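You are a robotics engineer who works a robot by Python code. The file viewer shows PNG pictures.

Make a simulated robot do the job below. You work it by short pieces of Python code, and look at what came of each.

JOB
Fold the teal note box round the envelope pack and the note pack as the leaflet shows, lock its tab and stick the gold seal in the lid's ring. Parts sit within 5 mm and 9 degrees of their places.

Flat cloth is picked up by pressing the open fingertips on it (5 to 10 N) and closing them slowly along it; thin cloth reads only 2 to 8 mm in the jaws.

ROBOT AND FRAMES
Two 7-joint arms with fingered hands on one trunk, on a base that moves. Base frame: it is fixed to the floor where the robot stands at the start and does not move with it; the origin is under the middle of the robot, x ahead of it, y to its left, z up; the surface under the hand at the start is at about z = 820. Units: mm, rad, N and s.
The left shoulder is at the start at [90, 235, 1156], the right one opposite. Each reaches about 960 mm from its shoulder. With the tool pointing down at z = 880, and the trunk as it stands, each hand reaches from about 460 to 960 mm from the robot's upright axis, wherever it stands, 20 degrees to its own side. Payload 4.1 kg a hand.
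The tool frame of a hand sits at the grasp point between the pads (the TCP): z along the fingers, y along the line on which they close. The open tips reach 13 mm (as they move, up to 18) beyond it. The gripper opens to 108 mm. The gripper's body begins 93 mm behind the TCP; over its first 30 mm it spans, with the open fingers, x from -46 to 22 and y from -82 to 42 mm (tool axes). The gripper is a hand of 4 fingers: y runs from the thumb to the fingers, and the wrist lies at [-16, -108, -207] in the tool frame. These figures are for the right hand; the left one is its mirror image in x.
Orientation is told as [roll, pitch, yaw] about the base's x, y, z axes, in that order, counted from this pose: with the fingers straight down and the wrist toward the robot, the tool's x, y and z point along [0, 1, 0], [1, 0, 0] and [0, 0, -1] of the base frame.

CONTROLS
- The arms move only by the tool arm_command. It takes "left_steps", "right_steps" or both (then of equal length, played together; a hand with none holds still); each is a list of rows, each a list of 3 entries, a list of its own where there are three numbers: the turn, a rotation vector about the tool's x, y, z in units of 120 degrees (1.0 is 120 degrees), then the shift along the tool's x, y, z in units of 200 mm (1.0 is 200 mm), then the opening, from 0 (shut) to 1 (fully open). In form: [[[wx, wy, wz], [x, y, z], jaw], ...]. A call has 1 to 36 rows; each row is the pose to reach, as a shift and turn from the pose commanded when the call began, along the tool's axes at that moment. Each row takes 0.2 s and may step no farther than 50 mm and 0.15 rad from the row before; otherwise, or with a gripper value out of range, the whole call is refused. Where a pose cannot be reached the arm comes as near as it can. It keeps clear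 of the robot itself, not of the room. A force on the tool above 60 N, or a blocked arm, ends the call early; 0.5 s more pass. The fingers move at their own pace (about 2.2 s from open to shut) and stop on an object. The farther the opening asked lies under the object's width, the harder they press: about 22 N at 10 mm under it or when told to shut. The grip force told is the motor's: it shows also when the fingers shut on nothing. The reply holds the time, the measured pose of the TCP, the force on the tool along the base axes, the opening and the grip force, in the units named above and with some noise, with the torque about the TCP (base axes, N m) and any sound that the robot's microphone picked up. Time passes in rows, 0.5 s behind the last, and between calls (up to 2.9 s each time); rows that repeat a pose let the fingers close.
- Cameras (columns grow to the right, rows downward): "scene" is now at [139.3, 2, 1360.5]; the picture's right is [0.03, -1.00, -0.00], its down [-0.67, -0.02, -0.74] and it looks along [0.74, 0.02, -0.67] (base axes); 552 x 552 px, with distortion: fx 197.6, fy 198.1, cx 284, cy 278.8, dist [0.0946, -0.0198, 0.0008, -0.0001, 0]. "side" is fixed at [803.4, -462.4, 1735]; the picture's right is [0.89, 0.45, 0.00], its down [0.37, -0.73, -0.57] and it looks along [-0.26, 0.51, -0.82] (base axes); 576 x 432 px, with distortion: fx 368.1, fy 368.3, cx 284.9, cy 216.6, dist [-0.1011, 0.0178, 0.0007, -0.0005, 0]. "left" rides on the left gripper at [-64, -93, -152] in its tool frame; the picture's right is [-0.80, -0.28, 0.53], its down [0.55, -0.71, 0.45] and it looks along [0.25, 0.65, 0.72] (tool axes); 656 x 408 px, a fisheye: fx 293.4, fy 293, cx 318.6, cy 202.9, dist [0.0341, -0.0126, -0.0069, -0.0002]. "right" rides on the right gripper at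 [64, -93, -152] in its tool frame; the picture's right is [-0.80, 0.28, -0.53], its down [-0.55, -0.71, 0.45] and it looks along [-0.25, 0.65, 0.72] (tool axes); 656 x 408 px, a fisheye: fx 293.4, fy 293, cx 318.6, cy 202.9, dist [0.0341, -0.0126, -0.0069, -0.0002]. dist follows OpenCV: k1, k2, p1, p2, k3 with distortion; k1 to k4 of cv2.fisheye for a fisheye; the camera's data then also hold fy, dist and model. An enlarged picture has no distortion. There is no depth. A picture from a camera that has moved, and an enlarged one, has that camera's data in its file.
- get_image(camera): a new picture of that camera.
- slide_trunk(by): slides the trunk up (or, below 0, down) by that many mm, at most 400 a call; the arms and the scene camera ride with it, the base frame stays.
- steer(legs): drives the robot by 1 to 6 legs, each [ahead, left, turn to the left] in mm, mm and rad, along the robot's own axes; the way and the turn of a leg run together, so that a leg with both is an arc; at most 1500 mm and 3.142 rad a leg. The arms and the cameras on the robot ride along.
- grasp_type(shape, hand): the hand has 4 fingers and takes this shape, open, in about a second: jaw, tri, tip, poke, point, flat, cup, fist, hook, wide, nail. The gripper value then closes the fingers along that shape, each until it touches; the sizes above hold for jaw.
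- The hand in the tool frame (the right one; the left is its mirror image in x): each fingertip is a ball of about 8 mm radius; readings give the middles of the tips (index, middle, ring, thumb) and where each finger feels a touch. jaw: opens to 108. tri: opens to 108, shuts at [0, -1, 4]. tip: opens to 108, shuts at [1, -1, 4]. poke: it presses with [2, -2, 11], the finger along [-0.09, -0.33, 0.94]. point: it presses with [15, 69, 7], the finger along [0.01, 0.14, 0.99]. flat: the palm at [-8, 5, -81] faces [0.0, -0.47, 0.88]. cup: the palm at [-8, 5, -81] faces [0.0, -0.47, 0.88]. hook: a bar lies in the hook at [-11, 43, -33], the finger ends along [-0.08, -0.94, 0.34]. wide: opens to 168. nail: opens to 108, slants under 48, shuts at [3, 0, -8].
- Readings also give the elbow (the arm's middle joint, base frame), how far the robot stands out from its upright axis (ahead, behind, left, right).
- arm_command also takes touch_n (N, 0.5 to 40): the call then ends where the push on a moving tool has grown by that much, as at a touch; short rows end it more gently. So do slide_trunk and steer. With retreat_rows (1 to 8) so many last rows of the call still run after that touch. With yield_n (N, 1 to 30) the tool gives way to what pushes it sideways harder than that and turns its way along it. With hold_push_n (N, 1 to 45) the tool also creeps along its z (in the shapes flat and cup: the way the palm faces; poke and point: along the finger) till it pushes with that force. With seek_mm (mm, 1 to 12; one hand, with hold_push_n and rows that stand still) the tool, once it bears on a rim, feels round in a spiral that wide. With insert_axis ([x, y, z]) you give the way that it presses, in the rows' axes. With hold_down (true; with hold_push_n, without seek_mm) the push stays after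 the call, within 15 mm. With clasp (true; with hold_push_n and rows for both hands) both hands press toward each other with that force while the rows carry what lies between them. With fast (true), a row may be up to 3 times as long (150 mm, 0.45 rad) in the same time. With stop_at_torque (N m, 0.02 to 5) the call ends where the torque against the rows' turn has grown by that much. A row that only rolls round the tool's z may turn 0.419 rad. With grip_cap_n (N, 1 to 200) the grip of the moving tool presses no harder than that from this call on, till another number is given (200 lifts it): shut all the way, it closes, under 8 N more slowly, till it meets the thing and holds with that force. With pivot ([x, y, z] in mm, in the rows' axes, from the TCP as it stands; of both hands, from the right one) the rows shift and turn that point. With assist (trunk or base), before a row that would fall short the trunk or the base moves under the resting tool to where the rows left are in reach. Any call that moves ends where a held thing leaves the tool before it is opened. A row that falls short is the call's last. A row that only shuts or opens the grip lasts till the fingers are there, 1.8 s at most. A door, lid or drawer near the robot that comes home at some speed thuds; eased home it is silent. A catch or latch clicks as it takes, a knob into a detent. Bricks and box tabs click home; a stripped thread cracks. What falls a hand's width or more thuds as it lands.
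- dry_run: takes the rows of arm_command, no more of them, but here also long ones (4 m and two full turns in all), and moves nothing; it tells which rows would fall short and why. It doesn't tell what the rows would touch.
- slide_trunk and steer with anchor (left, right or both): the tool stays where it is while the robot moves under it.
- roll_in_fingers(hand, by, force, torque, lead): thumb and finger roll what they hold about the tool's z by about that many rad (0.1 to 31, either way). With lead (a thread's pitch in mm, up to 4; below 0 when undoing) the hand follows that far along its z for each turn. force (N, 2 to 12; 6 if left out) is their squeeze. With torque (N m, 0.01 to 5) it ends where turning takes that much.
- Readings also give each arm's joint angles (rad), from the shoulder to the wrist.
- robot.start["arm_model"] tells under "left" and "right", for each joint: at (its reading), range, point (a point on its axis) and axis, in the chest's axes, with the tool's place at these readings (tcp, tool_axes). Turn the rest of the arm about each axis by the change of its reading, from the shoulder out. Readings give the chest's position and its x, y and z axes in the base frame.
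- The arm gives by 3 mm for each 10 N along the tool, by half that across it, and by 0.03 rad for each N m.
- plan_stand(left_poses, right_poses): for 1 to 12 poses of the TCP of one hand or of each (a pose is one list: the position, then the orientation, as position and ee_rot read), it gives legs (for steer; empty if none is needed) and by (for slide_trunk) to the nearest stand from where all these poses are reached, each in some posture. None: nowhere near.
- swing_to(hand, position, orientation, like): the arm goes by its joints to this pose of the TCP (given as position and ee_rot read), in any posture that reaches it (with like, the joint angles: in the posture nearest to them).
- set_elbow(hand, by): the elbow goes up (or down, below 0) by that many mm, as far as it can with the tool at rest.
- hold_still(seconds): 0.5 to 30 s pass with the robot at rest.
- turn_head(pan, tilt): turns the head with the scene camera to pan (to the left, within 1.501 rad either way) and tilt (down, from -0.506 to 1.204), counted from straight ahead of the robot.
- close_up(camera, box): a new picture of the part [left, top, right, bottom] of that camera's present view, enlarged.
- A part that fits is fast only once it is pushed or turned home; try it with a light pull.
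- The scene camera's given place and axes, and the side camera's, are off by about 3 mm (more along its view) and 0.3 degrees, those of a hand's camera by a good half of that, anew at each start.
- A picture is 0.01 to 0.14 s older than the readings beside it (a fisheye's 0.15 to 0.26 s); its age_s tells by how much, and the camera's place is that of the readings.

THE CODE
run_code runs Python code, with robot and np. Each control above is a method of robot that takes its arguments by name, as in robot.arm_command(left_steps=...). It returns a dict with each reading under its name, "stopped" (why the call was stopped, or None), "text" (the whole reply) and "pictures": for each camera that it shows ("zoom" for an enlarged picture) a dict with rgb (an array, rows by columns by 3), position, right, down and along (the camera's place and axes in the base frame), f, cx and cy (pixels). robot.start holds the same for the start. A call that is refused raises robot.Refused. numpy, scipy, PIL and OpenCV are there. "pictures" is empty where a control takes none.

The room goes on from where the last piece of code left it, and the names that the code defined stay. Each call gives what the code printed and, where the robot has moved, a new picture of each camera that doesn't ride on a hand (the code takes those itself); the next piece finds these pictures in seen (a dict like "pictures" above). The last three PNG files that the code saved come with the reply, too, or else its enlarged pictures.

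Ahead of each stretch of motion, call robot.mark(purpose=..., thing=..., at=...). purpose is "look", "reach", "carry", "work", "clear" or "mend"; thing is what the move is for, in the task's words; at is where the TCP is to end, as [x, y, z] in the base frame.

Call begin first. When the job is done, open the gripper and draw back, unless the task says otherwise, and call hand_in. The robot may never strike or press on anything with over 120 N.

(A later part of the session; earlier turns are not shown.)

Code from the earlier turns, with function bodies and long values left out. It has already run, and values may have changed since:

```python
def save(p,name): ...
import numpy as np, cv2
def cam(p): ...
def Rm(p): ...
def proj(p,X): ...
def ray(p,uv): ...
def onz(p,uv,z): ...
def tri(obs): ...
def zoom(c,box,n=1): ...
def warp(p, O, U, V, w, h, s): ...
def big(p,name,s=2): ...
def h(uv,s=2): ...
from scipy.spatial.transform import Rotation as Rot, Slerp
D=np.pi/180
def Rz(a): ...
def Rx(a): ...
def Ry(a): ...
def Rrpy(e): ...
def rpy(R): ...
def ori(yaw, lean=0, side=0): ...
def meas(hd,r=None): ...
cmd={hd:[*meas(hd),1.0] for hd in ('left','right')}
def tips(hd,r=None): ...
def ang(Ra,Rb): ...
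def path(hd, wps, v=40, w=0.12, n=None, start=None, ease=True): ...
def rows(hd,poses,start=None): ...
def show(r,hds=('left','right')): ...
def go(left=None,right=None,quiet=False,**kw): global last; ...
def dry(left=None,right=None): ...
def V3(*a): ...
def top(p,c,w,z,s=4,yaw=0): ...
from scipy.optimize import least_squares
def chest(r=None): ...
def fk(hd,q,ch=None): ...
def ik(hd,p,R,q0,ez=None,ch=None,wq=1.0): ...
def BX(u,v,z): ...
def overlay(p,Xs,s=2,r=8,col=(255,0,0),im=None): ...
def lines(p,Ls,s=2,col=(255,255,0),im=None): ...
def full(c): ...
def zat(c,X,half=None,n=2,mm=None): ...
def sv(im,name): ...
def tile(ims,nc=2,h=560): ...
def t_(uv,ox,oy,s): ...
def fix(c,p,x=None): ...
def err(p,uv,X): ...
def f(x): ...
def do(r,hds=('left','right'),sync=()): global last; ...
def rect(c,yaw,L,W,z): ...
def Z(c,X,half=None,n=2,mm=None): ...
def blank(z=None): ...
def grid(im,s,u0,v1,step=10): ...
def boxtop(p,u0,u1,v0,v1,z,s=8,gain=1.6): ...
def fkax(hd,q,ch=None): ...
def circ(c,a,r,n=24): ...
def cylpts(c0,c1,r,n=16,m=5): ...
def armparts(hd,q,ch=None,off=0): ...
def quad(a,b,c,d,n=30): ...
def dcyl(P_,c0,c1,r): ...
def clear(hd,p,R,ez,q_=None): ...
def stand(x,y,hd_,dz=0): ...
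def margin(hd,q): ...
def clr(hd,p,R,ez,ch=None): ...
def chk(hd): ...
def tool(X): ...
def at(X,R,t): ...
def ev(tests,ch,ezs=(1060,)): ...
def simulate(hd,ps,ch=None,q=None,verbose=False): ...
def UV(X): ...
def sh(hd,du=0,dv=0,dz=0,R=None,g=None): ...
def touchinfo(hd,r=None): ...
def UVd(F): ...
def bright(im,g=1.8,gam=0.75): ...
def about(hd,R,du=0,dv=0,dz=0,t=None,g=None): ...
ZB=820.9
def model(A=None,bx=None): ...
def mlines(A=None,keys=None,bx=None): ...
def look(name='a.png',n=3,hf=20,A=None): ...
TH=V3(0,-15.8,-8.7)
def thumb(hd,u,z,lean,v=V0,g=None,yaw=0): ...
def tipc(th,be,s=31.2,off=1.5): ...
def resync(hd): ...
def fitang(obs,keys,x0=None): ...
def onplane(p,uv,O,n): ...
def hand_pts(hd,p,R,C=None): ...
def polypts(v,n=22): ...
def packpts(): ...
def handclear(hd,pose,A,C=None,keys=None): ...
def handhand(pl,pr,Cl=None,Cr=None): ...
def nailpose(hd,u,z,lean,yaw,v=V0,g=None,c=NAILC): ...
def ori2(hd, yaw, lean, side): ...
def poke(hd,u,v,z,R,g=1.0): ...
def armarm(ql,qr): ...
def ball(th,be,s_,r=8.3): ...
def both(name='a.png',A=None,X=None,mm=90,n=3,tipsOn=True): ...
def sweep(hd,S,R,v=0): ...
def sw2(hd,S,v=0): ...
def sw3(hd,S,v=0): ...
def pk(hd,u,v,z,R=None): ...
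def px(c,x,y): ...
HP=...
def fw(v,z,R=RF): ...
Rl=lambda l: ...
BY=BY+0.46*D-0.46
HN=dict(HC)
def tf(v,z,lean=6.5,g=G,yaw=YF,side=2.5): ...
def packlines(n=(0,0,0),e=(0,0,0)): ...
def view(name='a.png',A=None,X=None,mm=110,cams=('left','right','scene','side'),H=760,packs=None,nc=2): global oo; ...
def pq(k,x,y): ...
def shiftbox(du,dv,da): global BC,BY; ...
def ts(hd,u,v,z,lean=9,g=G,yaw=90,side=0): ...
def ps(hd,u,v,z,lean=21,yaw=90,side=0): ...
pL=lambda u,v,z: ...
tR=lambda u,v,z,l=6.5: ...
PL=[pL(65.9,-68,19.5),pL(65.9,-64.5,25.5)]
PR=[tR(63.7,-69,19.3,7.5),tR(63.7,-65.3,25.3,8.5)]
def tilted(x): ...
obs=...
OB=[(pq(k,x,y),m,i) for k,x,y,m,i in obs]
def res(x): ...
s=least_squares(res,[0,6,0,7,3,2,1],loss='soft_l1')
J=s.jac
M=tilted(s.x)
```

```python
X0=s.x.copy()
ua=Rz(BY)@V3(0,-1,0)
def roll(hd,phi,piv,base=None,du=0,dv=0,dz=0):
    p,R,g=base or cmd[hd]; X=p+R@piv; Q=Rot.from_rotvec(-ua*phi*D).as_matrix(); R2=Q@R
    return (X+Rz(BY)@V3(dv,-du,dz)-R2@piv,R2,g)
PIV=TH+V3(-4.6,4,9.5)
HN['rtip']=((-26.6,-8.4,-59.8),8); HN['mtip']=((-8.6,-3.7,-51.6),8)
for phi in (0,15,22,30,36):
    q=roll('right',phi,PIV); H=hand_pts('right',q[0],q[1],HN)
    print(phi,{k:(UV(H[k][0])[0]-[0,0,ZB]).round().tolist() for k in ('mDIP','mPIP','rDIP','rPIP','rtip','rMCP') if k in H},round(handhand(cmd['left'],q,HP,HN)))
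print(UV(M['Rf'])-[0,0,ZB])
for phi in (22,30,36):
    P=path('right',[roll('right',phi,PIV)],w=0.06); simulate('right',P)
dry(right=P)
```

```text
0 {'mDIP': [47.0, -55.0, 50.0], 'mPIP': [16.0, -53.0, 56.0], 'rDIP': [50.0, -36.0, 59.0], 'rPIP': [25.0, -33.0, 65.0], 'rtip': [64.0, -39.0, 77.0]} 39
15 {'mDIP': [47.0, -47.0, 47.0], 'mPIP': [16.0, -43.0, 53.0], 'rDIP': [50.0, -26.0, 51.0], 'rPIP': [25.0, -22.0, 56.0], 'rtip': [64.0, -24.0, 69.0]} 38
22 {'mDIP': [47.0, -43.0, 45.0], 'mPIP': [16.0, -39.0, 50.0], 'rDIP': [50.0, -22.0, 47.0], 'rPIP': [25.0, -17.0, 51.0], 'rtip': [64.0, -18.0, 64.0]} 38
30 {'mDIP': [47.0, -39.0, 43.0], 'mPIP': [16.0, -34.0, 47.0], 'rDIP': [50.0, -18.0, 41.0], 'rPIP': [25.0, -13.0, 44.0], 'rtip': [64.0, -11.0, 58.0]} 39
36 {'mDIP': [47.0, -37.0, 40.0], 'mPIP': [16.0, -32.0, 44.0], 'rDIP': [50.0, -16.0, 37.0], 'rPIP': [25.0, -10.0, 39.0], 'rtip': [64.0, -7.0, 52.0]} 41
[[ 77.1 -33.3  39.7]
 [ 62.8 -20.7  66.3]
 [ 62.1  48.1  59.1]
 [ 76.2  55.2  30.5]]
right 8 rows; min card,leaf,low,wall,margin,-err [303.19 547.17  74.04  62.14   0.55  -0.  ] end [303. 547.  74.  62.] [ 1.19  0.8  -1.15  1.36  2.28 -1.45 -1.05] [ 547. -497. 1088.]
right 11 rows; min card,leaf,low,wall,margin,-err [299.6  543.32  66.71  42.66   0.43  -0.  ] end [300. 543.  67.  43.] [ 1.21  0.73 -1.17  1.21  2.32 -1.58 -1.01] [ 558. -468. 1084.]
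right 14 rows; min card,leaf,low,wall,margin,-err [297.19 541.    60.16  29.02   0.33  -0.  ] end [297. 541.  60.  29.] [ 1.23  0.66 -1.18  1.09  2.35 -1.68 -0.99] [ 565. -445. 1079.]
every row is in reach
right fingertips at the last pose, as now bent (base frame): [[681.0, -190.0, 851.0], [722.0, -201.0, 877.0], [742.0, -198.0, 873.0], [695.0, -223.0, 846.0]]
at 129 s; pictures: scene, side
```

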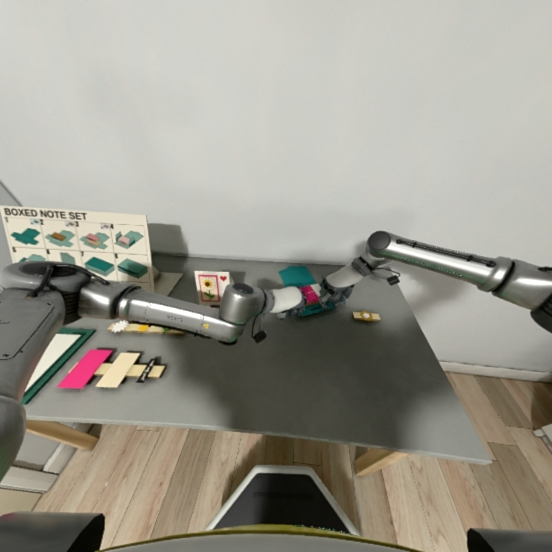

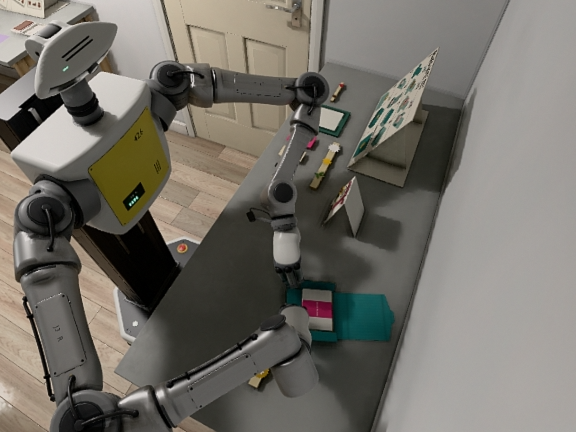

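```python
PL=[pL(65.6,-66,19),pL(65.3,-68.5,12),pL(65,-70,8),pL(69,-70,7.6),pL(72,-70,12)]
PR=[tR(64.0,-66.8,18.8,8),tR(64.4,-69.3,11.8,7.2),tR(64.8,-71.2,7.8,6.8),tR(69,-71.2,7.6,6.8),tR(71,-70,12,6.8)]
RH=ori2('left',60,22,0)
PL+=path('left',[ps('left',64,-62,42,21,80,-9),ps('left',40,-34,56,22,68,-4),poke('left',-26,-6,44,RH),poke('left',-25,-5,38,RH)],start=PL[-1],v=20,n=11)
RZ=ori(BY+90,1.5,-20)
PR+=path('right',[(BX(43,-62,ZB+9),RZ,0.41)],start=PR[-1],n=8)
for i in range(4,16,2): print(i,handclear('left',PL[i],{},HP,keys=('L','Lf')),round(handhand(PL[i],PR[min(i,len(PR)-1)],HP,{**HN,'iPIP':((3,60,-30),10)})))
print(UVd(RZ[:,0]),UVd(RZ[:,2])); ql=simulate('left',PL); qr=simulate('right',PR); print(armarm(ql,qr))
```

```text
4 rPIP 9.3 | pack idx 27.7 | low 6.0 38
6 idx 17.2 | pack idx 27.9 | low 19.1 41
8 idx 15.3 | pack idx 23.4 | low 38.4 36
10 idx 12.9 | pack idx 21.6 | low 48.8 31
12 tIP 7.0 | pack idx 19.2 | low 46.9 35
14 tIP 1.4 | pack idx 7.4 | low 35.1 38
[-0.01 -0.94 -0.34] [-0.02  0.34 -0.94]
left 16 rows; min card,leaf,low,wall,margin,-err [116.02 172.02  60.02 223.08   0.35  -0.  ] end [116. 172.  88. 223.] [ 1.13  0.72 -1.49  2.    0.13 -0.82  1.37] [ 477.  326. 1046.]
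right 13 rows; min card,leaf,low,wall,margin,-err [313.08 559.82  67.15 126.17   0.48  -0.  ] end [313. 560.  75. 200.] [ 1.02  1.1  -1.16  2.03  1.7  -0.77 -1.04] [ 477. -601. 1093.]
(76, 'palm', 'palm')
at 129 s; pictures: none, as the robot has not moved
```

```python
for yaw,lean,side,u,v in ((40,29,0,-8,18),(30,29,0,-12,20),(25,30,4,-12,24),(35,30,-4,-6,24),(45,29,0,0,20),(50,29,0,4,18)):
    q=poke('left',u,v,32,ori2('left',yaw,lean,side))
    print((yaw,lean,side,u,v),handclear('left',q,{'F':100},{k:x for k,x in HP.items() if k not in('idx','i1')}),round(handhand(q,PR[-1],HP,{**HN,'iPIP':((3,60,-30),10)})),round(handhand(q,ts('right',45,-51,29,28,yaw=45),HP,HN)))
```

```text
(40, 29, 0, -8, 18) tMCP -11.7 | pack tIP 11.2 | low 38.9 37 20
(30, 29, 0, -12, 20) tMCP -3.0 | pack tIP 11.2 | low 38.9 29 24
(25, 30, 4, -12, 24) tMCP -0.1 | pack tIP 10.6 | low 38.2 26 28
(35, 30, -4, -6, 24) tMCP -3.9 | pack tIP 10.6 | low 38.3 32 20
(45, 29, 0, 0, 20) tMCP -8.3 | pack tIP 11.2 | low 38.9 40 19
(50, 29, 0, 4, 18) tMCP -8.4 | pack tIP 11.2 | low 38.9 39 16
at 129 s; pictures: none, as the robot has not moved
```

```python
RH=ori2('left',33,17,0); HN2={**HN,'iPIP':((3,58,-32),10),'iDIP':((5,46,-14),8),'idx':((2,30,-6),7.5),'tIP':((0,-52,-14),8.5)}
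PL=PL[:5]; PR=PR[:5]
PL+=path('left',[ps('left',66,-64,40,20,72,-8),ps('left',48,-40,52,18,48,-3),poke('left',-31,-15,44,RH),poke('left',-30,-13,37,RH)],start=PL[-1],v=20,n=11)
PR+=path('right',[(BX(43,-62,ZB+9),RZ,0.41)],start=PR[-1],n=11)
cl=[(handclear('left',a,{},HP,keys=('L','Lf')),round(handhand(a,b,HP,HN2))) for a,b in zip(PL[4:],PR[4:])]
for c in cl[::2]+cl[-1:]: print(c)
ql=simulate('left',PL); qr=simulate('right',PR); print(armarm(ql,qr))
if min(float(c[0].split()[1]) for c in cl)>1 and min(c[1] for c in cl)>8:
    robot.mark(purpose='mend',thing='front wall',at=PR[-1][0].round().tolist())
    r=go(left=PL,right=PR); touchinfo('left');touchinfo('right')
    view(A={'F':0},X=[BX(30,-60,825),BX(10,-60,825),BX(10,-50,830),BX(0,50,830)],mm=[55,60,80,150],H=900,packs=())
```

```text
('rPIP 9.3 | pack idx 27.7 | low 6.0', 40)
('idx 17.1 | pack idx 28.0 | low 20.4', 44)
('idx 15.5 | pack idx 24.1 | low 37.6', 40)
('idx 10.1 | pack idx 19.7 | low 44.8', 37)
('idx 16.3 | pack idx 17.2 | low 44.8', 38)
('tIP 9.4 | pack idx 7.8 | low 35.5', 35)
('tIP 8.1 | pack idx 3.4 | low 31.0', 33)
left 16 rows; min card,leaf,low,wall,margin,-err [114.37 173.61  60.02 245.79   0.3   -0.  ] end [114. 176. 101. 246.] [ 1.15  0.55 -1.47  2.04  0.2  -1.43  1.62] [ 500.  266. 1026.]
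right 16 rows; min card,leaf,low,wall,margin,-err [313.08 559.82  67.15 126.17   0.48  -0.  ] end [313. 560.  75. 200.] [ 1.02  1.1  -1.16  2.03  1.7  -0.77 -1.04] [ 477. -601. 1093.]
(59, 'palm', 'palm')
t 132.5 stopped: None
left p [698.8, -114.5, 860.2] rpy [  0.3 -17.1  -9.7] F [0.0, 0.4, 0.0] open 0.0 grip 0.0 elb [506.3, 264.3, 1029.1]
   tips [[-2.9, -0.5, 3.3], [9.7, -4.8, -51.2], [26.5, -8.2, -60.3], [-6.5, -4.2, -43.8]] err [ 0.9 -0.4 -0.2] 0.31 q [1.162, 0.548, -1.478, 2.053, 0.199, -1.445, 1.63]
right p [683.6, -202.0, 829.4] rpy [-19.8  -1.1 113.6] F [0.7, 0.2, 0.3] open 42.6 grip 0.0 elb [478.1, -598.4, 1099.2]
   tips [[1.3, 30.1, -6.6], [-8.6, -3.7, -51.6], [-26.6, -8.4, -59.8], [-0.5, -31.0, -9.2]] err [ 0.8  0.8 -0.5] 0.43 q [1.049, 1.112, -1.192, 2.047, 1.7, -0.757, -1.026]
  > left joints allow a turn about the tool's z of: [3.84, -1.396]
  > right joints allow a turn about the tool's z of: [2.269, -2.269]
left tips uv [[-28.9, -13.2, 856.9], [-35.2, -29.8, 900.8]] touch None F(u,v,z) [-0.37  0.16  0.  ]
right tips uv [[12.6, -64.4, 835.8], [73.8, -63.5, 837.6]] touch None F(u,v,z) [0.1  0.72 0.3 ]
at 132 s; pictures: scene, side, a.png
```

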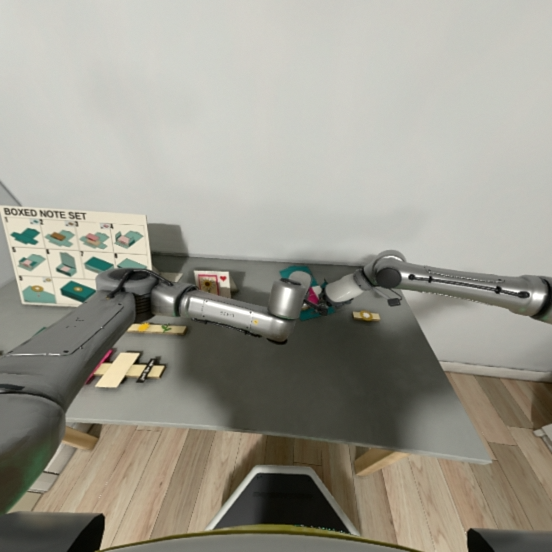

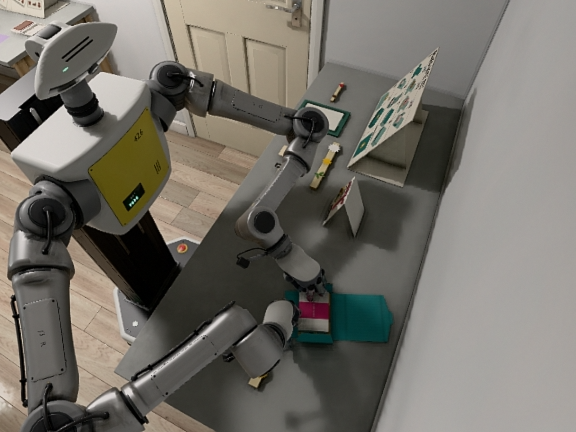

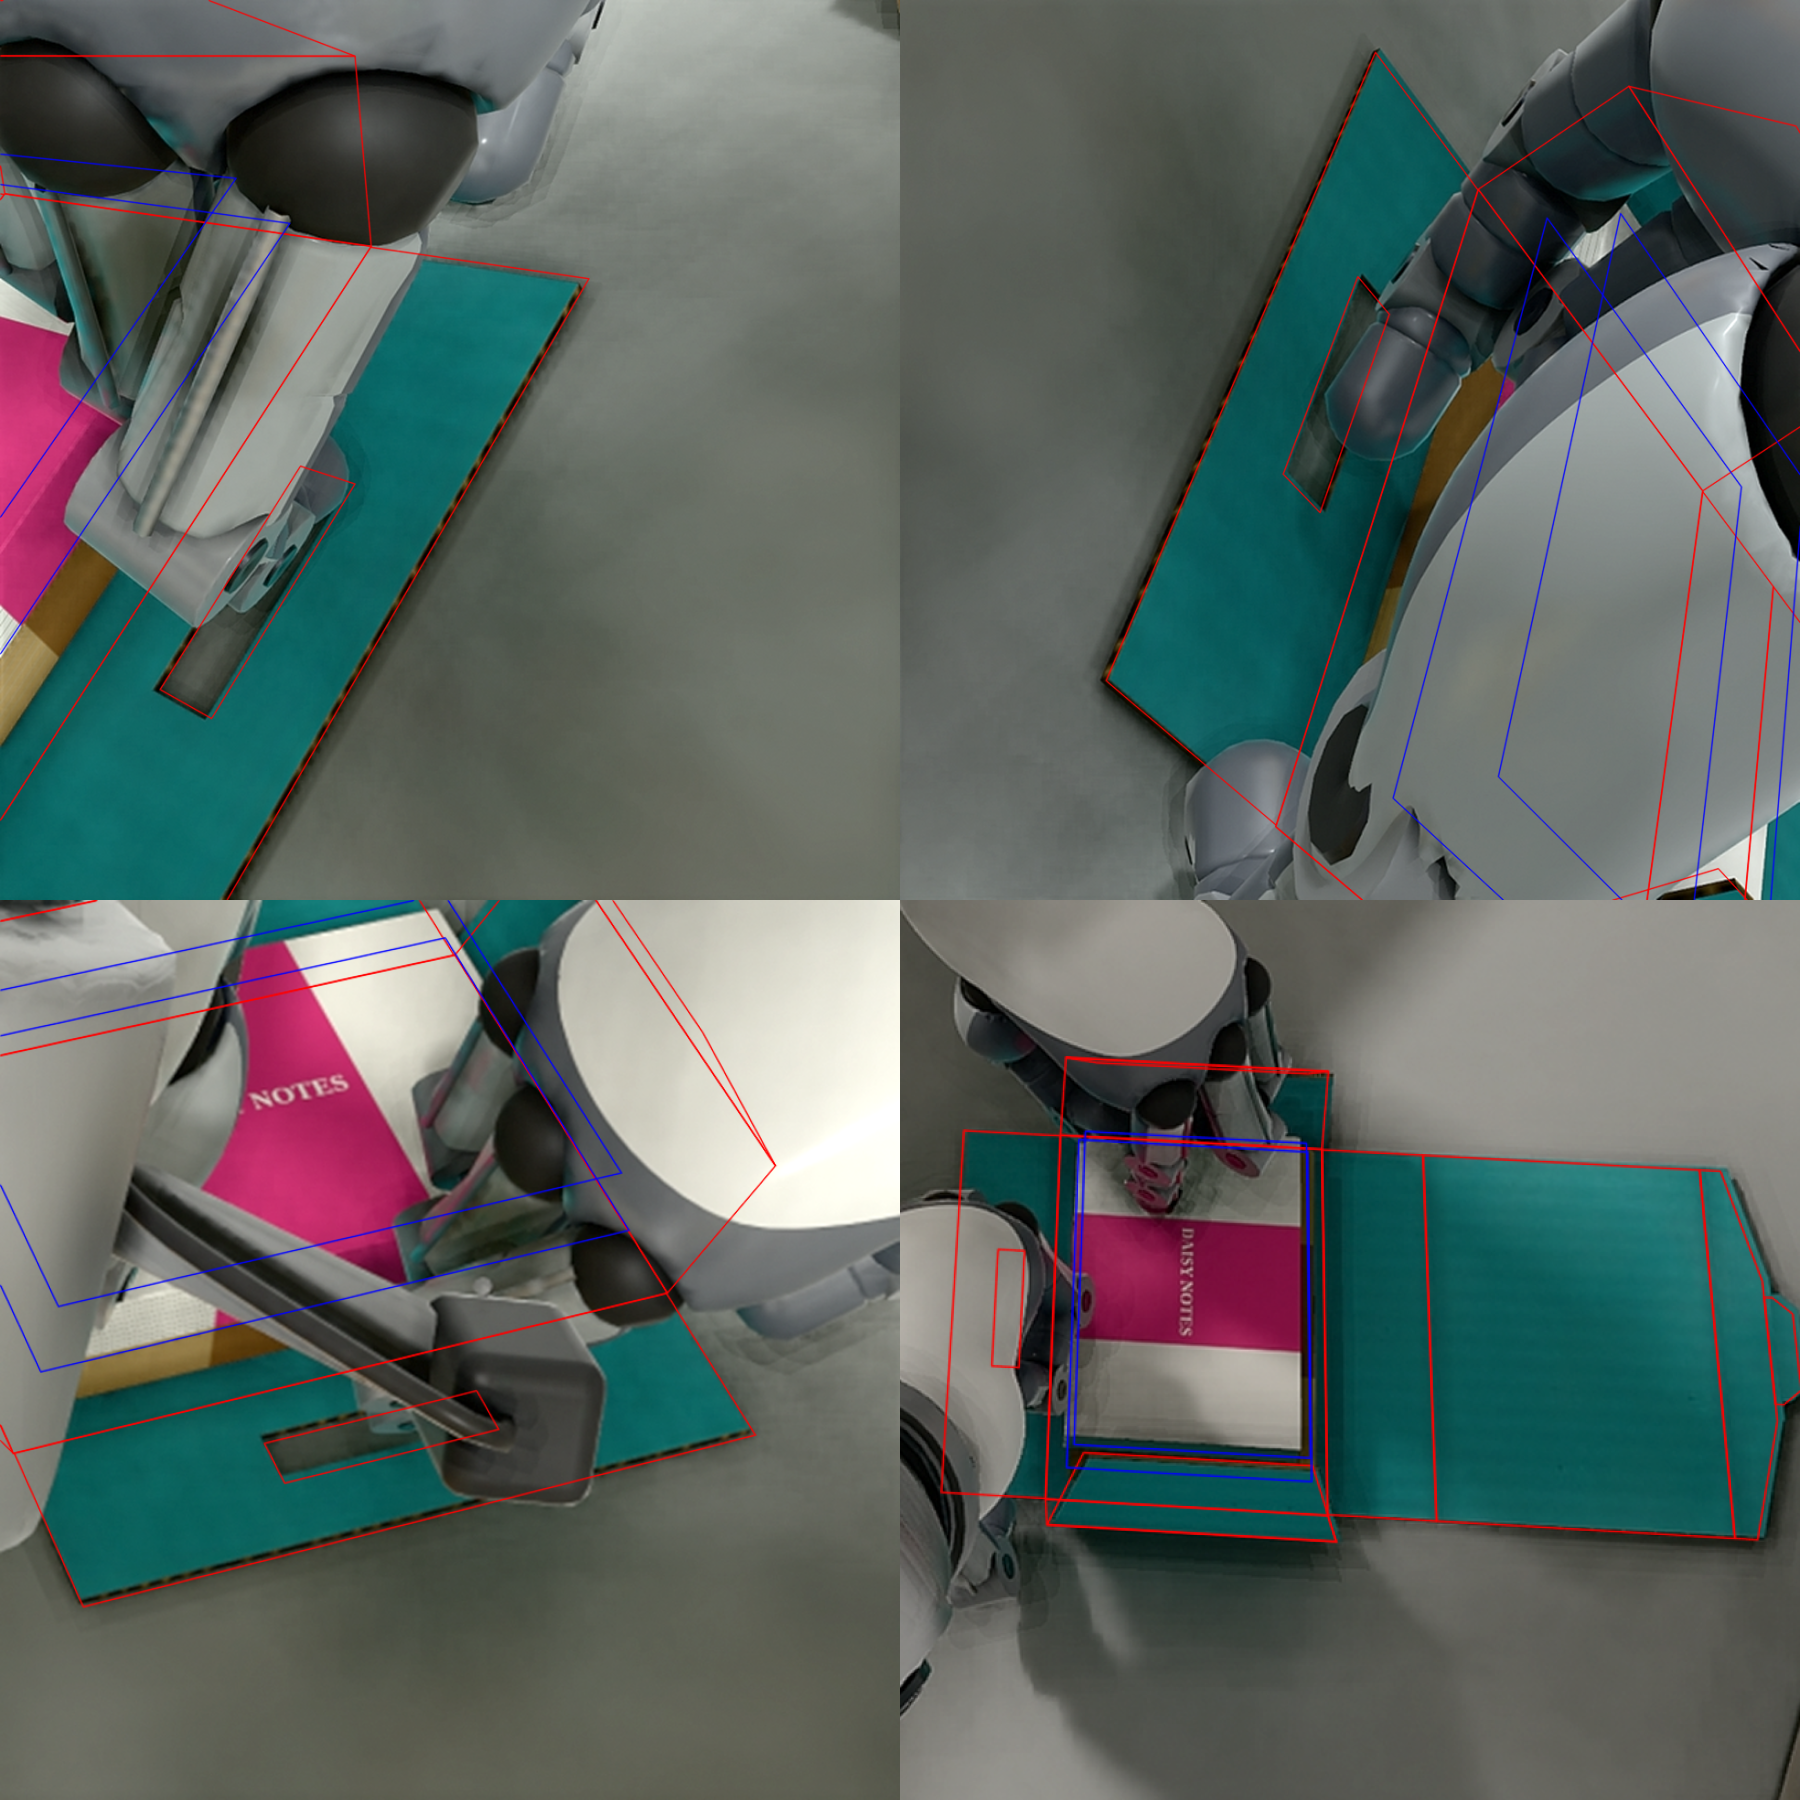

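```python
shiftbox(-0.3,0.55,0)
zp=lambda v,z,g,side=-20: (BX(41,v,ZB+z),ori(BY+90,1.5,side),g)
PR=[zp(-60.5,6,0.41),zp(-58.6,3.4,0.41),zp(-58.1,1.5,0.41),zp(-58.1,0.2,0.41)]
PL=[poke('left',-29.7,-13.5,z,RH) for z in (35.5,34,33,32.3)]
robot.mark(purpose='mend',thing='front wall',at=PR[-1][0].round().tolist())
r=go(left=PL+PL[-1:]*2,right=PR+PR[-1:]*2); touchinfo('left');touchinfo('right')
view(A={'F':0},X=[BX(18,-60,825),BX(25,-60,825)],cams=('left','right'),mm=[30,36],H=800)
```

```text
[ 722.81 -138.14  820.86] 23.53
t 134.0 stopped: None
left p [697.2, -114.0, 857.0] rpy [  0.3 -17.4  -9.7] F [-0.4, 0.0, 5.6] open 0.0 grip 0.1 elb [499.7, 267.0, 1025.0]
   tips [[-2.0, -0.1, 2.6], [9.7, -4.8, -51.2], [26.5, -8.2, -60.3], [-6.5, -4.2, -43.8]] err [-0.8  0.1  1.3] 0.49 q [1.154, 0.546, -1.482, 2.049, 0.187, -1.44, 1.632]
right p [685.7, -197.7, 822.2] rpy [-19.8  -1.1 113.6] F [0.6, -0.7, 2.9] open 45.2 grip 0.1 elb [481.9, -596.1, 1094.7]
   tips [[-0.5, 30.0, -7.7], [-8.6, -3.7, -51.6], [-26.6, -8.4, -59.8], [-0.5, -31.0, -9.2]] err [-0.2  1.2  1.1] 0.43 q [1.044, 1.091, -1.199, 2.028, 1.686, -0.754, -1.028]
  > left_mean force: [-0.54, -0.12, 6.2]
  > left_touch: [[-5.7, 4.1, 11.2], -, -, -]
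  > right_mean force: [0.92, 0.19, 2.23]
  > right_touch: [-, -, -, [2.8, -27.1, 1.0]]
  > left joints allow a turn about the tool's z of: [3.84, -1.396]
  > right joints allow a turn about the tool's z of: [2.094, -2.094]
left tips uv [[-30.3, -14.4, 854.5], [-36.1, -31.8, 897.5]] touch [[-5.7, 4.1, 11.2], None, None, None] F(u,v,z) [-0.11 -0.54  6.2 ]
right tips uv [[9.9, -60.0, 830.2], [71.0, -60.4, 830.4]] touch [None, None, None, [2.8, -27.1, 1.0]] F(u,v,z) [0.19 0.92 2.23]
at 134 s; pictures: scene, side, a.png
```

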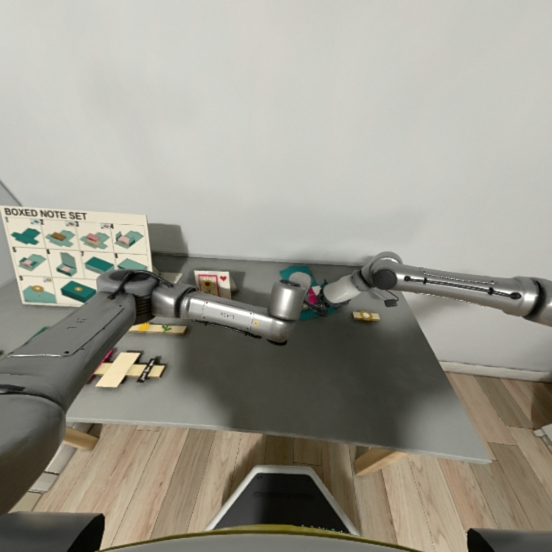

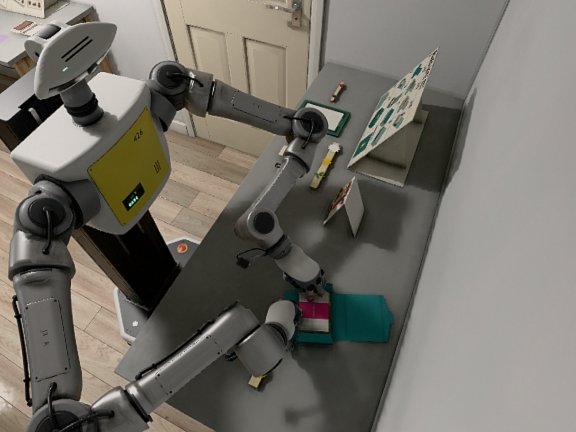

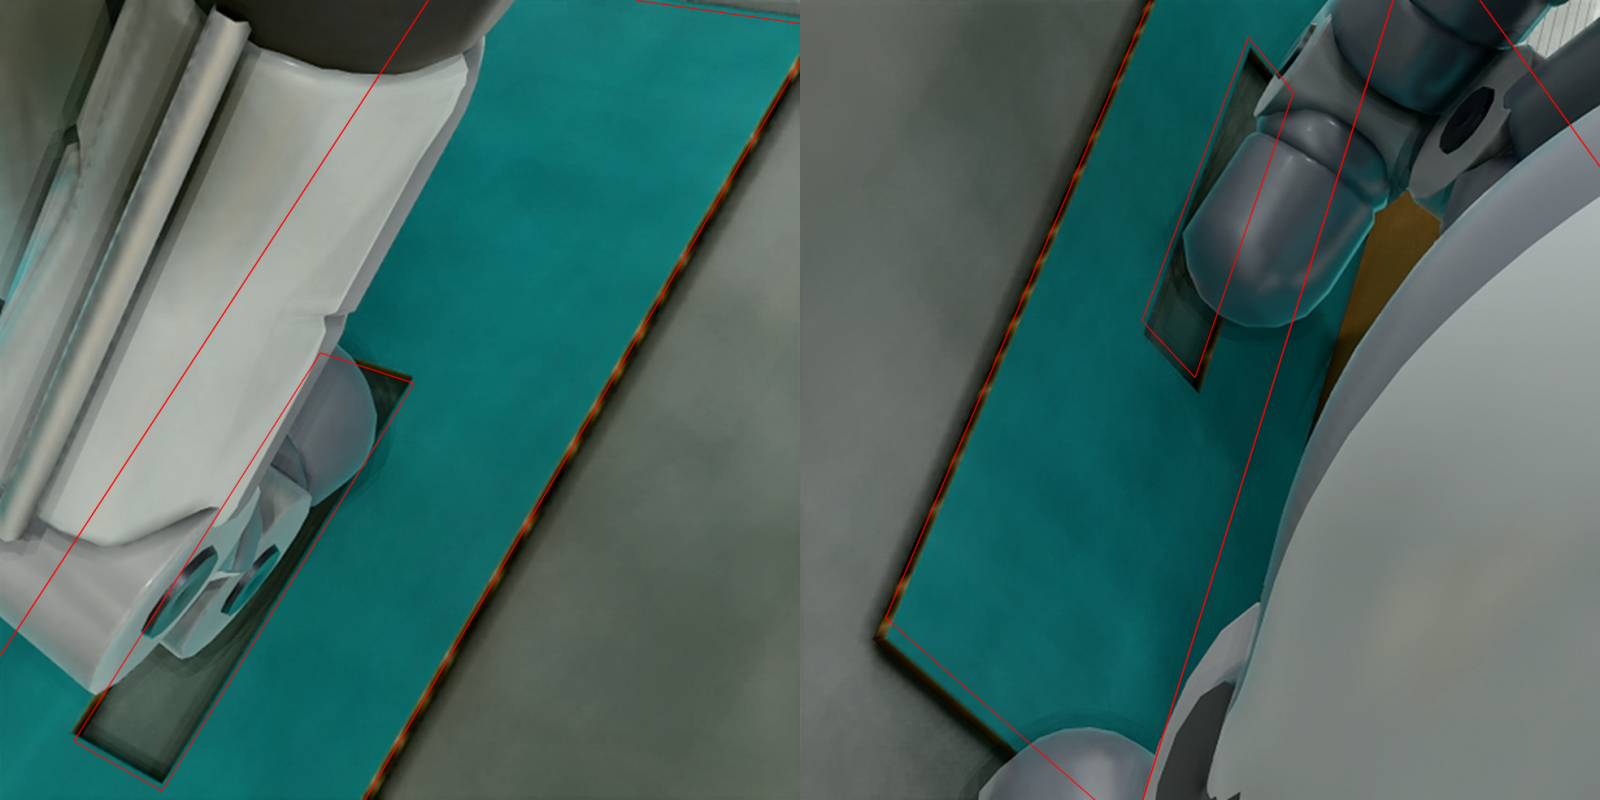

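```python
zp=lambda v,z,g,side=-20,lean=-0.3: (BX(41.2,v,ZB+z),ori(BY+90,lean,side),g)
PR=[zp(-58.4,-0.9,0.41)]*2+[zp(-58.4,-1.0,g) for g in (0.33,0.25,0.2,0.2)]
robot.mark(purpose='mend',thing='front wall',at=PR[-1][0].round().tolist())
r=go(right=PR,grip_cap_n=12); touchinfo('right')
view(A={'F':0},X=[BX(25,-60,825),BX(35,-60,825)],cams=('left','right'),mm=[36,36],H=800)
```

```text
t 136.2 stopped: None
right p [686.7, -198.3, 821.7] rpy [-20.    0.6 113.6] F [2.0, -0.8, 6.0] open 34.2 grip 12.4 elb [481.0, -593.6, 1095.9]
   tips [[0.5, 22.8, -9.0], [-8.9, -3.2, -63.6], [-26.8, -4.7, -70.2], [-1.3, -26.3, -9.1]] err [1.  0.9 1.8] 0.27 q [1.054, 1.089, -1.213, 2.037, 1.649, -0.763, -0.998]
  > left_mean force: [-0.44, 0.35, 5.67]
  > left_touch: [[-5.8, 3.8, 10.7], -, -, -]
  > right_mean force: [1.43, -0.97, 5.77]
  > right_touch: [[3.1, 20.0, -0.4], -, -, [0.9, -21.7, 0.2]]
  > right joints allow a turn about the tool's z of: [2.094, -2.094]
right tips uv [[17.9, -60.7, 829.8], [66.9, -59.0, 831.0]] touch [[3.1, 20.0, -0.4], None, None, [0.9, -21.7, 0.2]] F(u,v,z) [1.46 0.92 5.77]
at 136 s; pictures: scene, side, a.png
```

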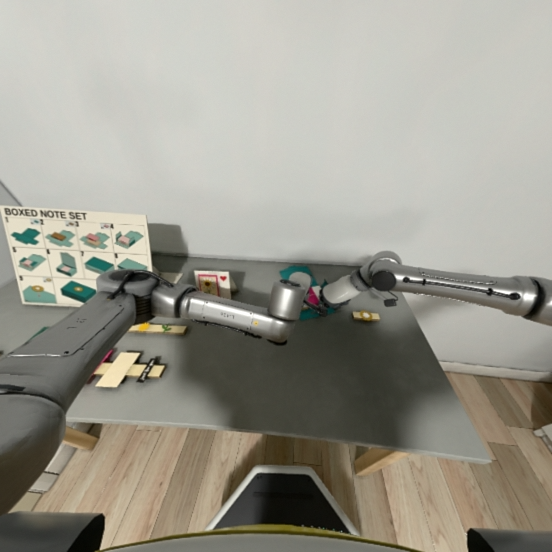

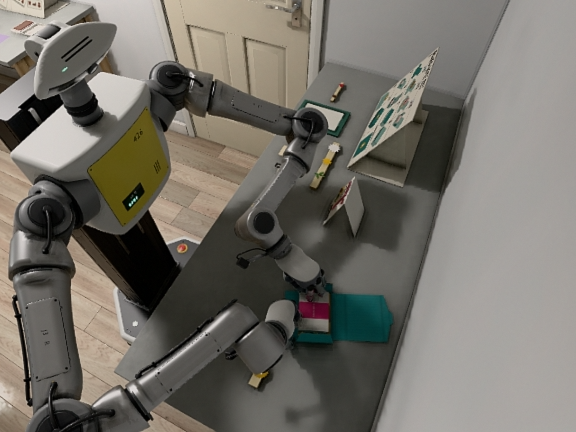

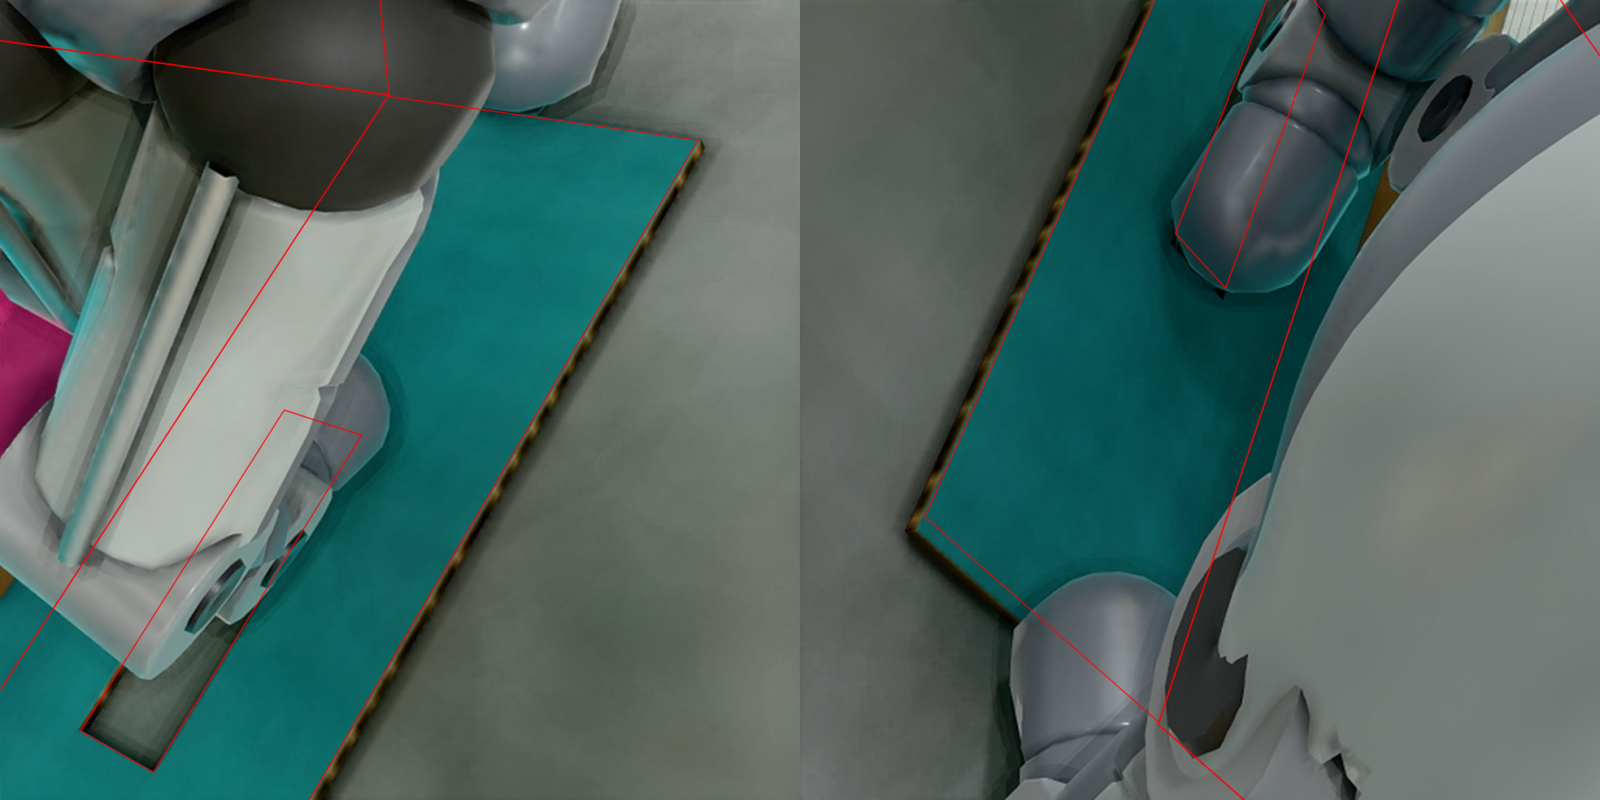

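```python
CP=V3(2,0,0); c0=UV(cmd['right'][0]+cmd['right'][1]@CP)[0]; print(c0)
def za(th,side):
    R=ori(BY+90,-0.3,side); s_=-45-c0[1]; c,s=np.cos(th*D),np.sin(th*D)
    return (at(BX(41.0,-45-s_*c-0.6*s,ZB+s_*s-0.4*c+0.2),R,CP),R,0.2)
PR=[za(1,-20),za(8,-18),za(18,-15),za(29,-11.5),za(39,-8.5),za(46,-6.5)]
robot.mark(purpose='work',thing='front wall',at=PR[-1][0].round().tolist())
r=go(right=PR); touchinfo('left'); touchinfo('right')
view(A={'F':46},X=[BX(25,-60,830),BX(0,-60,830),BX(0,-50,830),BX(0,-10,830)],mm=[60,70,80,100],H=800,packs=())
```

```text
[ 41.2 -60.3 819.2]
t 137.7 stopped: stopped in row 6 (right hand): the held thing left the tool; the commanded pose is now the measured one
right p [686.6, -196.4, 827.2] rpy [-12.9   0.3 113.4] F [0.4, -0.1, 0.4] open 20.3 grip 0.1 elb [500.2, -577.7, 1104.0]
   tips [[1.6, 17.8, -7.5], [-9.0, -3.0, -50.9], [-27.2, -7.4, -59.8], [-0.5, -18.9, -9.0]] err [0. 0. 0.] 0.0 q [1.103, 1.049, -1.199, 1.96, 1.777, -0.881, -0.998]
  > left_touch: [[-1.4, 1.1, 11.2], -, -, -]
  > right joints allow a turn about the tool's z of: [1.92, -2.269]
  > stopped in row 6 (right hand): the held thing left the tool; the commanded pose is now the measured one
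left tips uv [[-27.9, -11.4, 854.3], [-36.2, -31.9, 897.9]] touch [[-1.4, 1.1, 11.2], None, None, None] F(u,v,z) [ 0.14 -0.17  0.3 ]
right tips uv [[21.1, -59.7, 834.0], [57.8, -58.0, 836.2]] touch None F(u,v,z) [0.25 0.33 0.4 ]
at 138 s; pictures: scene, side, a.png
```

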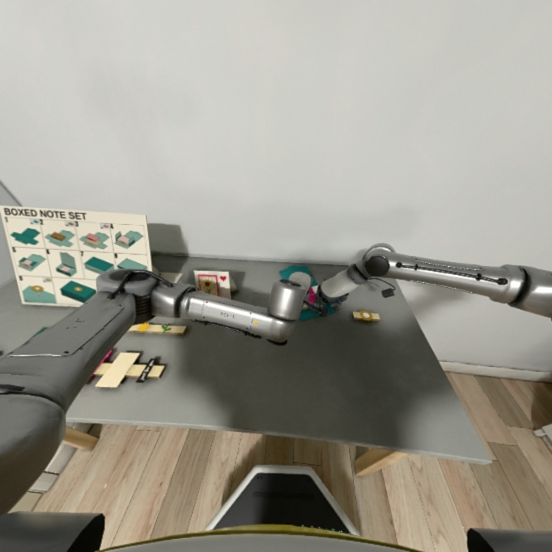

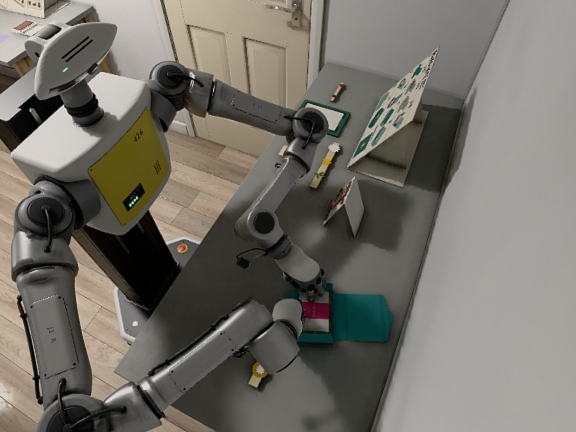

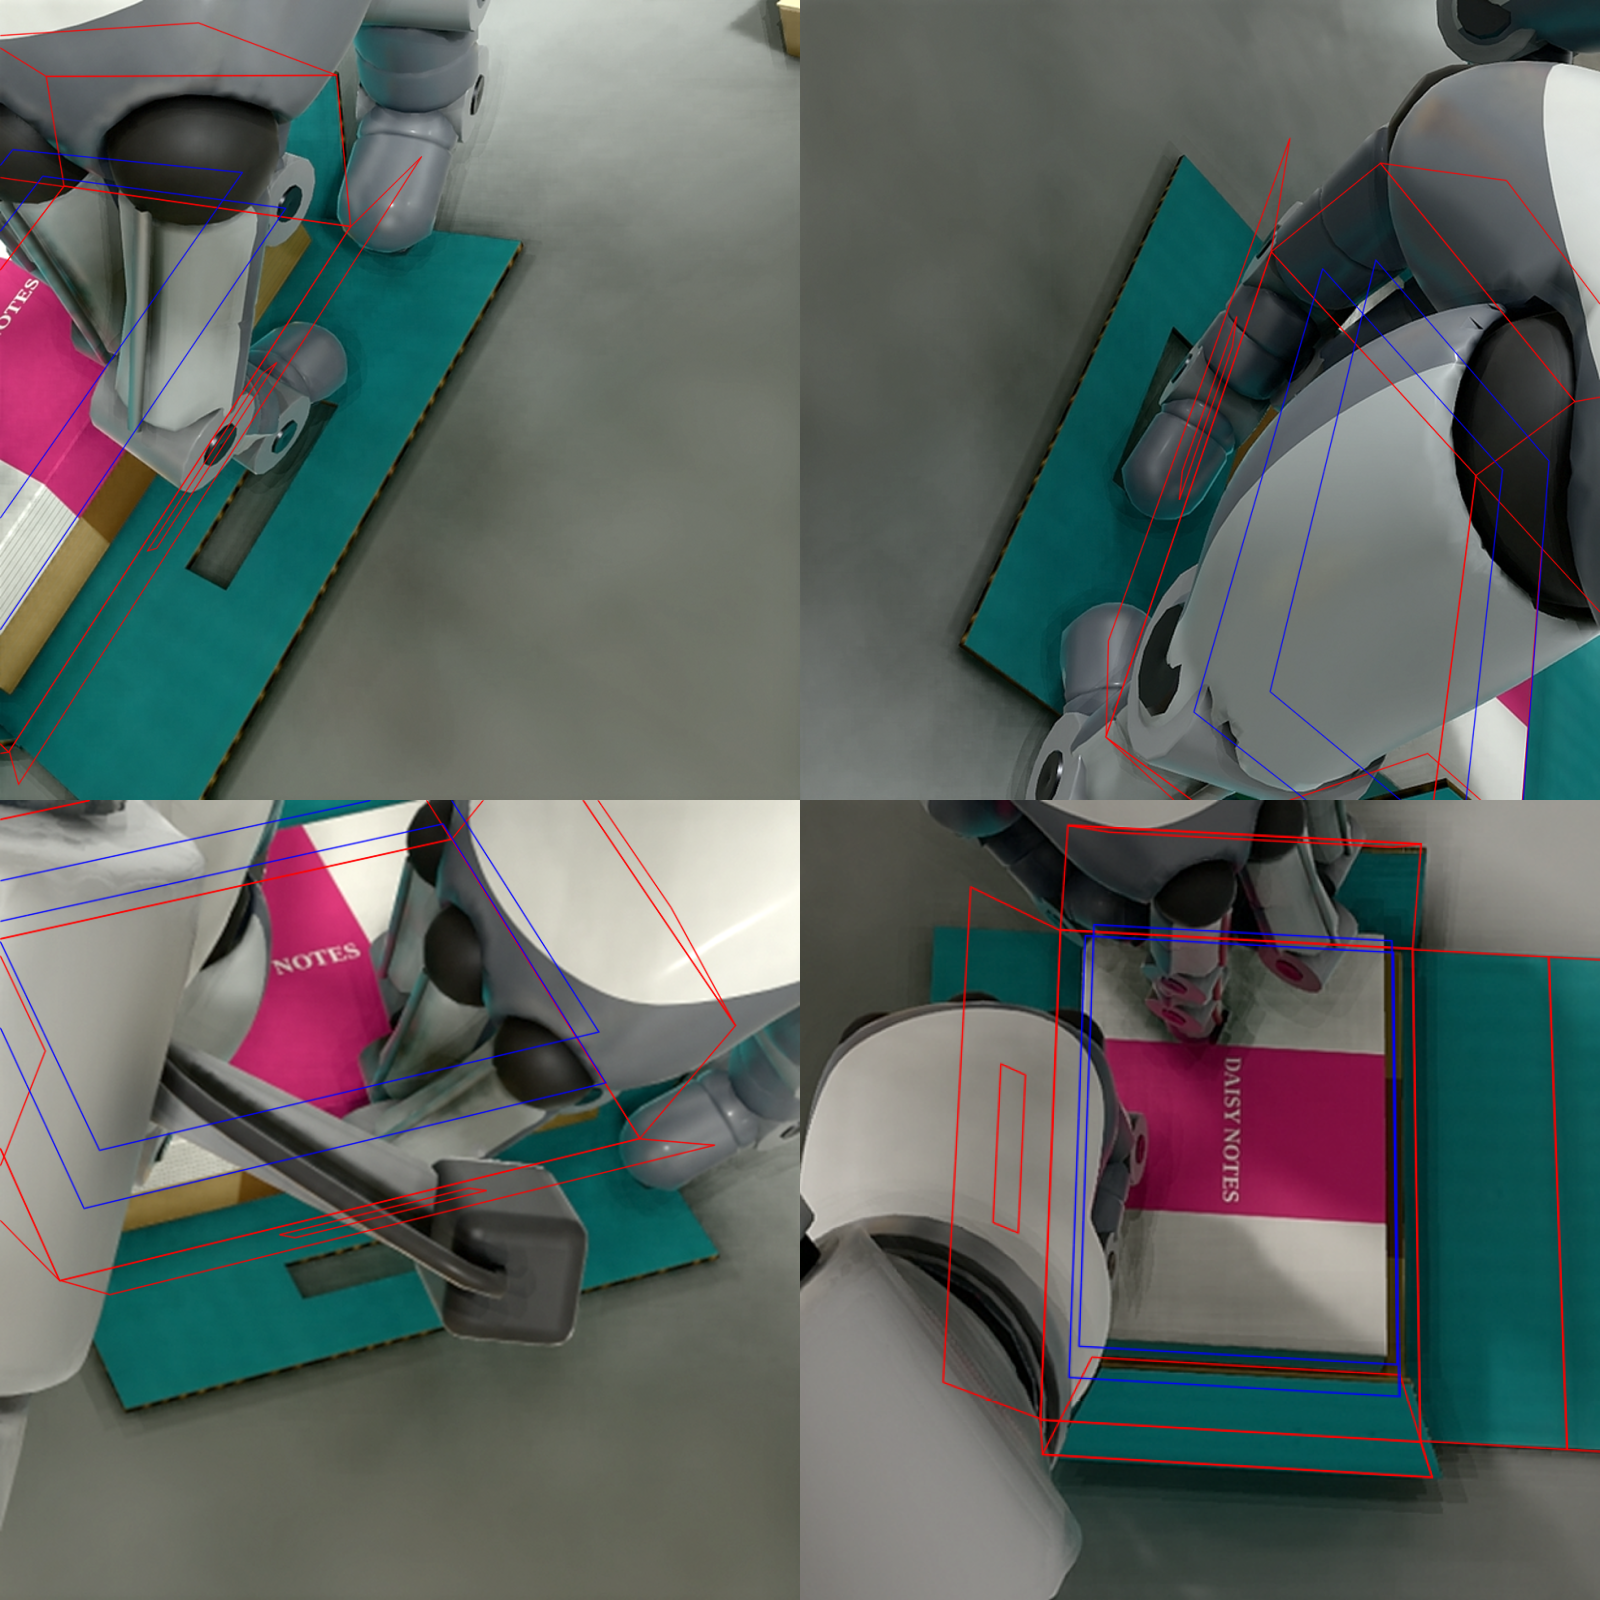

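```python
resync('left'); resync('right'); cmd['right'][2]=0.2
UF=-8
fl=lambda v,z,lean=24,side=20,yaw=12,u=None: poke('left',UF if u is None else u,v,z,ori2('left',yaw,lean,side))
RHo=ori(BY+88,0.5,-2)
hr=lambda z,u=6,v=13: (BX(u,v,ZB+z),RHo,0.2)
PL=path('left',[poke('left',-32,-22,46,ori2('left',30,18,3)),poke('left',-30,-66,42,ori2('left',20,21,12)),fl(-90,18,u=-12),fl(-90,9)],v=18,n=14)
PR=path('right',[(BX(44,-58,ZB+30),ori(BY+90,0,-11),0.2),(BX(34,-42,ZB+56),ori(BY+90,0,-8),0.2),(BX(12,2,ZB+50),RHo,0.2),hr(32)],v=18,n=14)
HN3={**HN,'iPIP':((3,49,-33),9),'iDIP':((5,35.5,-15),8),'idx':((2,18,-7.5),7.5),'tIP':((0,-41,-14.4),8.5),'t2':((-2,-49,-35),9),'tMCP':((-4,-56,-55),15)}
for i in range(0,14,1): print(i,handclear('left',PL[i],{},HP,keys=('L','Lf')),'||',handclear('right',PR[i],{},HN3,keys=('R','Rf','L','Lf')),round(handhand(PL[i],PR[i],HP,HN3)))
for th,v,z in ((0,-80,5),(45,-76,19),(75,-62,26),(100,-50,29)):
    print(th,handclear('left',fl(v,z),{'F':th},{k:x for k,x in HP.items() if k not in('idx','i1')}),round(handhand(fl(v,z),hr(23),HP,HN3)))
ql=simulate('left',PL); qr=simulate('right',PR); print(armarm(ql,qr)); ql2=simulate('left',path('left',[fl(-50,29)],start=PL[-1]),q=ql); print(armarm(ql2,qr))
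dry(PL,PR)
```

```text
0 tIP 8.1 | pack idx 2.1 | low 29.8 || tIP 7.8 | pack mPIP 11.8 | low 9.0 27
1 tIP 10.3 | pack idx 7.8 | low 35.5 || tIP 8.5 | pack idx 16.5 | low 15.3 29
2 tIP 14.5 | pack idx 12.4 | low 40.0 || tIP 12.1 | pack idx 17.6 | low 25.2 30
3 mDIP 17.8 | pack idx 12.1 | low 39.8 || tIP 16.3 | pack idx 20.8 | low 36.1 26
4 mDIP 16.7 | pack idx 12.0 | low 39.2 || tIP 16.8 | pack idx 25.8 | low 48.2 15
5 mDIP 20.2 | pack idx 16.1 | low 38.1 || tIP 13.5 | pack idx 30.1 | low 56.3 1
6 rPIP 23.5 | pack idx 22.5 | low 36.8 || tIP 8.2 | pack idx 29.3 | low 56.9 2
7 rPIP 22.2 | pack idx 28.0 | low 34.9 || tIP 5.2 | pack idx 28.5 | low 56.2 8
8 rPIP 21.6 | pack idx 33.6 | low 30.4 || tIP 4.0 | pack idx 27.2 | low 54.9 19
9 rPIP 23.1 | pack iDIP 39.3 | low 23.8 || tIP 4.5 | pack idx 25.3 | low 53.0 37
10 rPIP 26.5 | pack mPIP 38.1 | low 16.3 || tIP 5.6 | pack idx 22.3 | low 50.0 50
11 rPIP 27.9 | pack mPIP 34.4 | low 9.5 || tIP 6.7 | pack idx 14.2 | low 41.9 57
12 rPIP 27.6 | pack mPIP 31.1 | low 4.7 || t2 6.5 | pack idx 7.8 | low 35.5 59
13 rPIP 27.4 | pack mPIP 29.9 | low 3.0 || t2 5.0 | pack idx 5.7 | low 33.4 60
0 iDIP 11.9 | pack mPIP 19.6 | low 13.1 50
45 iDIP 3.6 | pack mPIP 28.4 | low 27.1 47
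75 iDIP 2.6 | pack iDIP 18.6 | low 34.1 34
100 rPIP 4.8 | pack iDIP 12.3 | low 37.1 24
left 14 rows; min card,leaf,low,wall,margin,-err [114.92 175.63  27.6  248.2    0.2   -0.  ] end [135. 209.  28. 335.] [ 0.94  0.31 -1.53  2.01 -0.18 -1.79  2.08] [466. 197. 926.]
right 14 rows; min card,leaf,low,wall,margin,-err [242.87 482.38  77.02  89.66   0.57  -0.  ] end [243. 482. 101.  90.] [ 1.25  0.8  -1.18  1.57  1.96 -1.11 -1.  ] [ 554. -487. 1105.]
(112, 'palm', 'palm')
left 2 rows; min card,leaf,low,wall,margin,-err [124.47 194.8   38.29 297.97   0.25  -0.  ] end [124. 195.  49. 298.] [ 0.98  0.36 -1.47  1.99 -0.12 -1.72  2.05] [476. 214. 946.]
(75, 'palm', 'palm')
every row is in reach
left fingertips at the last pose, as now bent (base frame): [[642.0, -166.0, 829.0], [607.0, -145.0, 869.0], [597.0, -129.0, 870.0], [614.0, -162.0, 869.0]]
right fingertips at the last pose, as now bent (base frame): [[729.0, -123.0, 860.0], [746.0, -141.0, 904.0], [764.0, -138.0, 914.0], [745.0, -157.0, 862.0]]
at 138 s; pictures: scene, side
```

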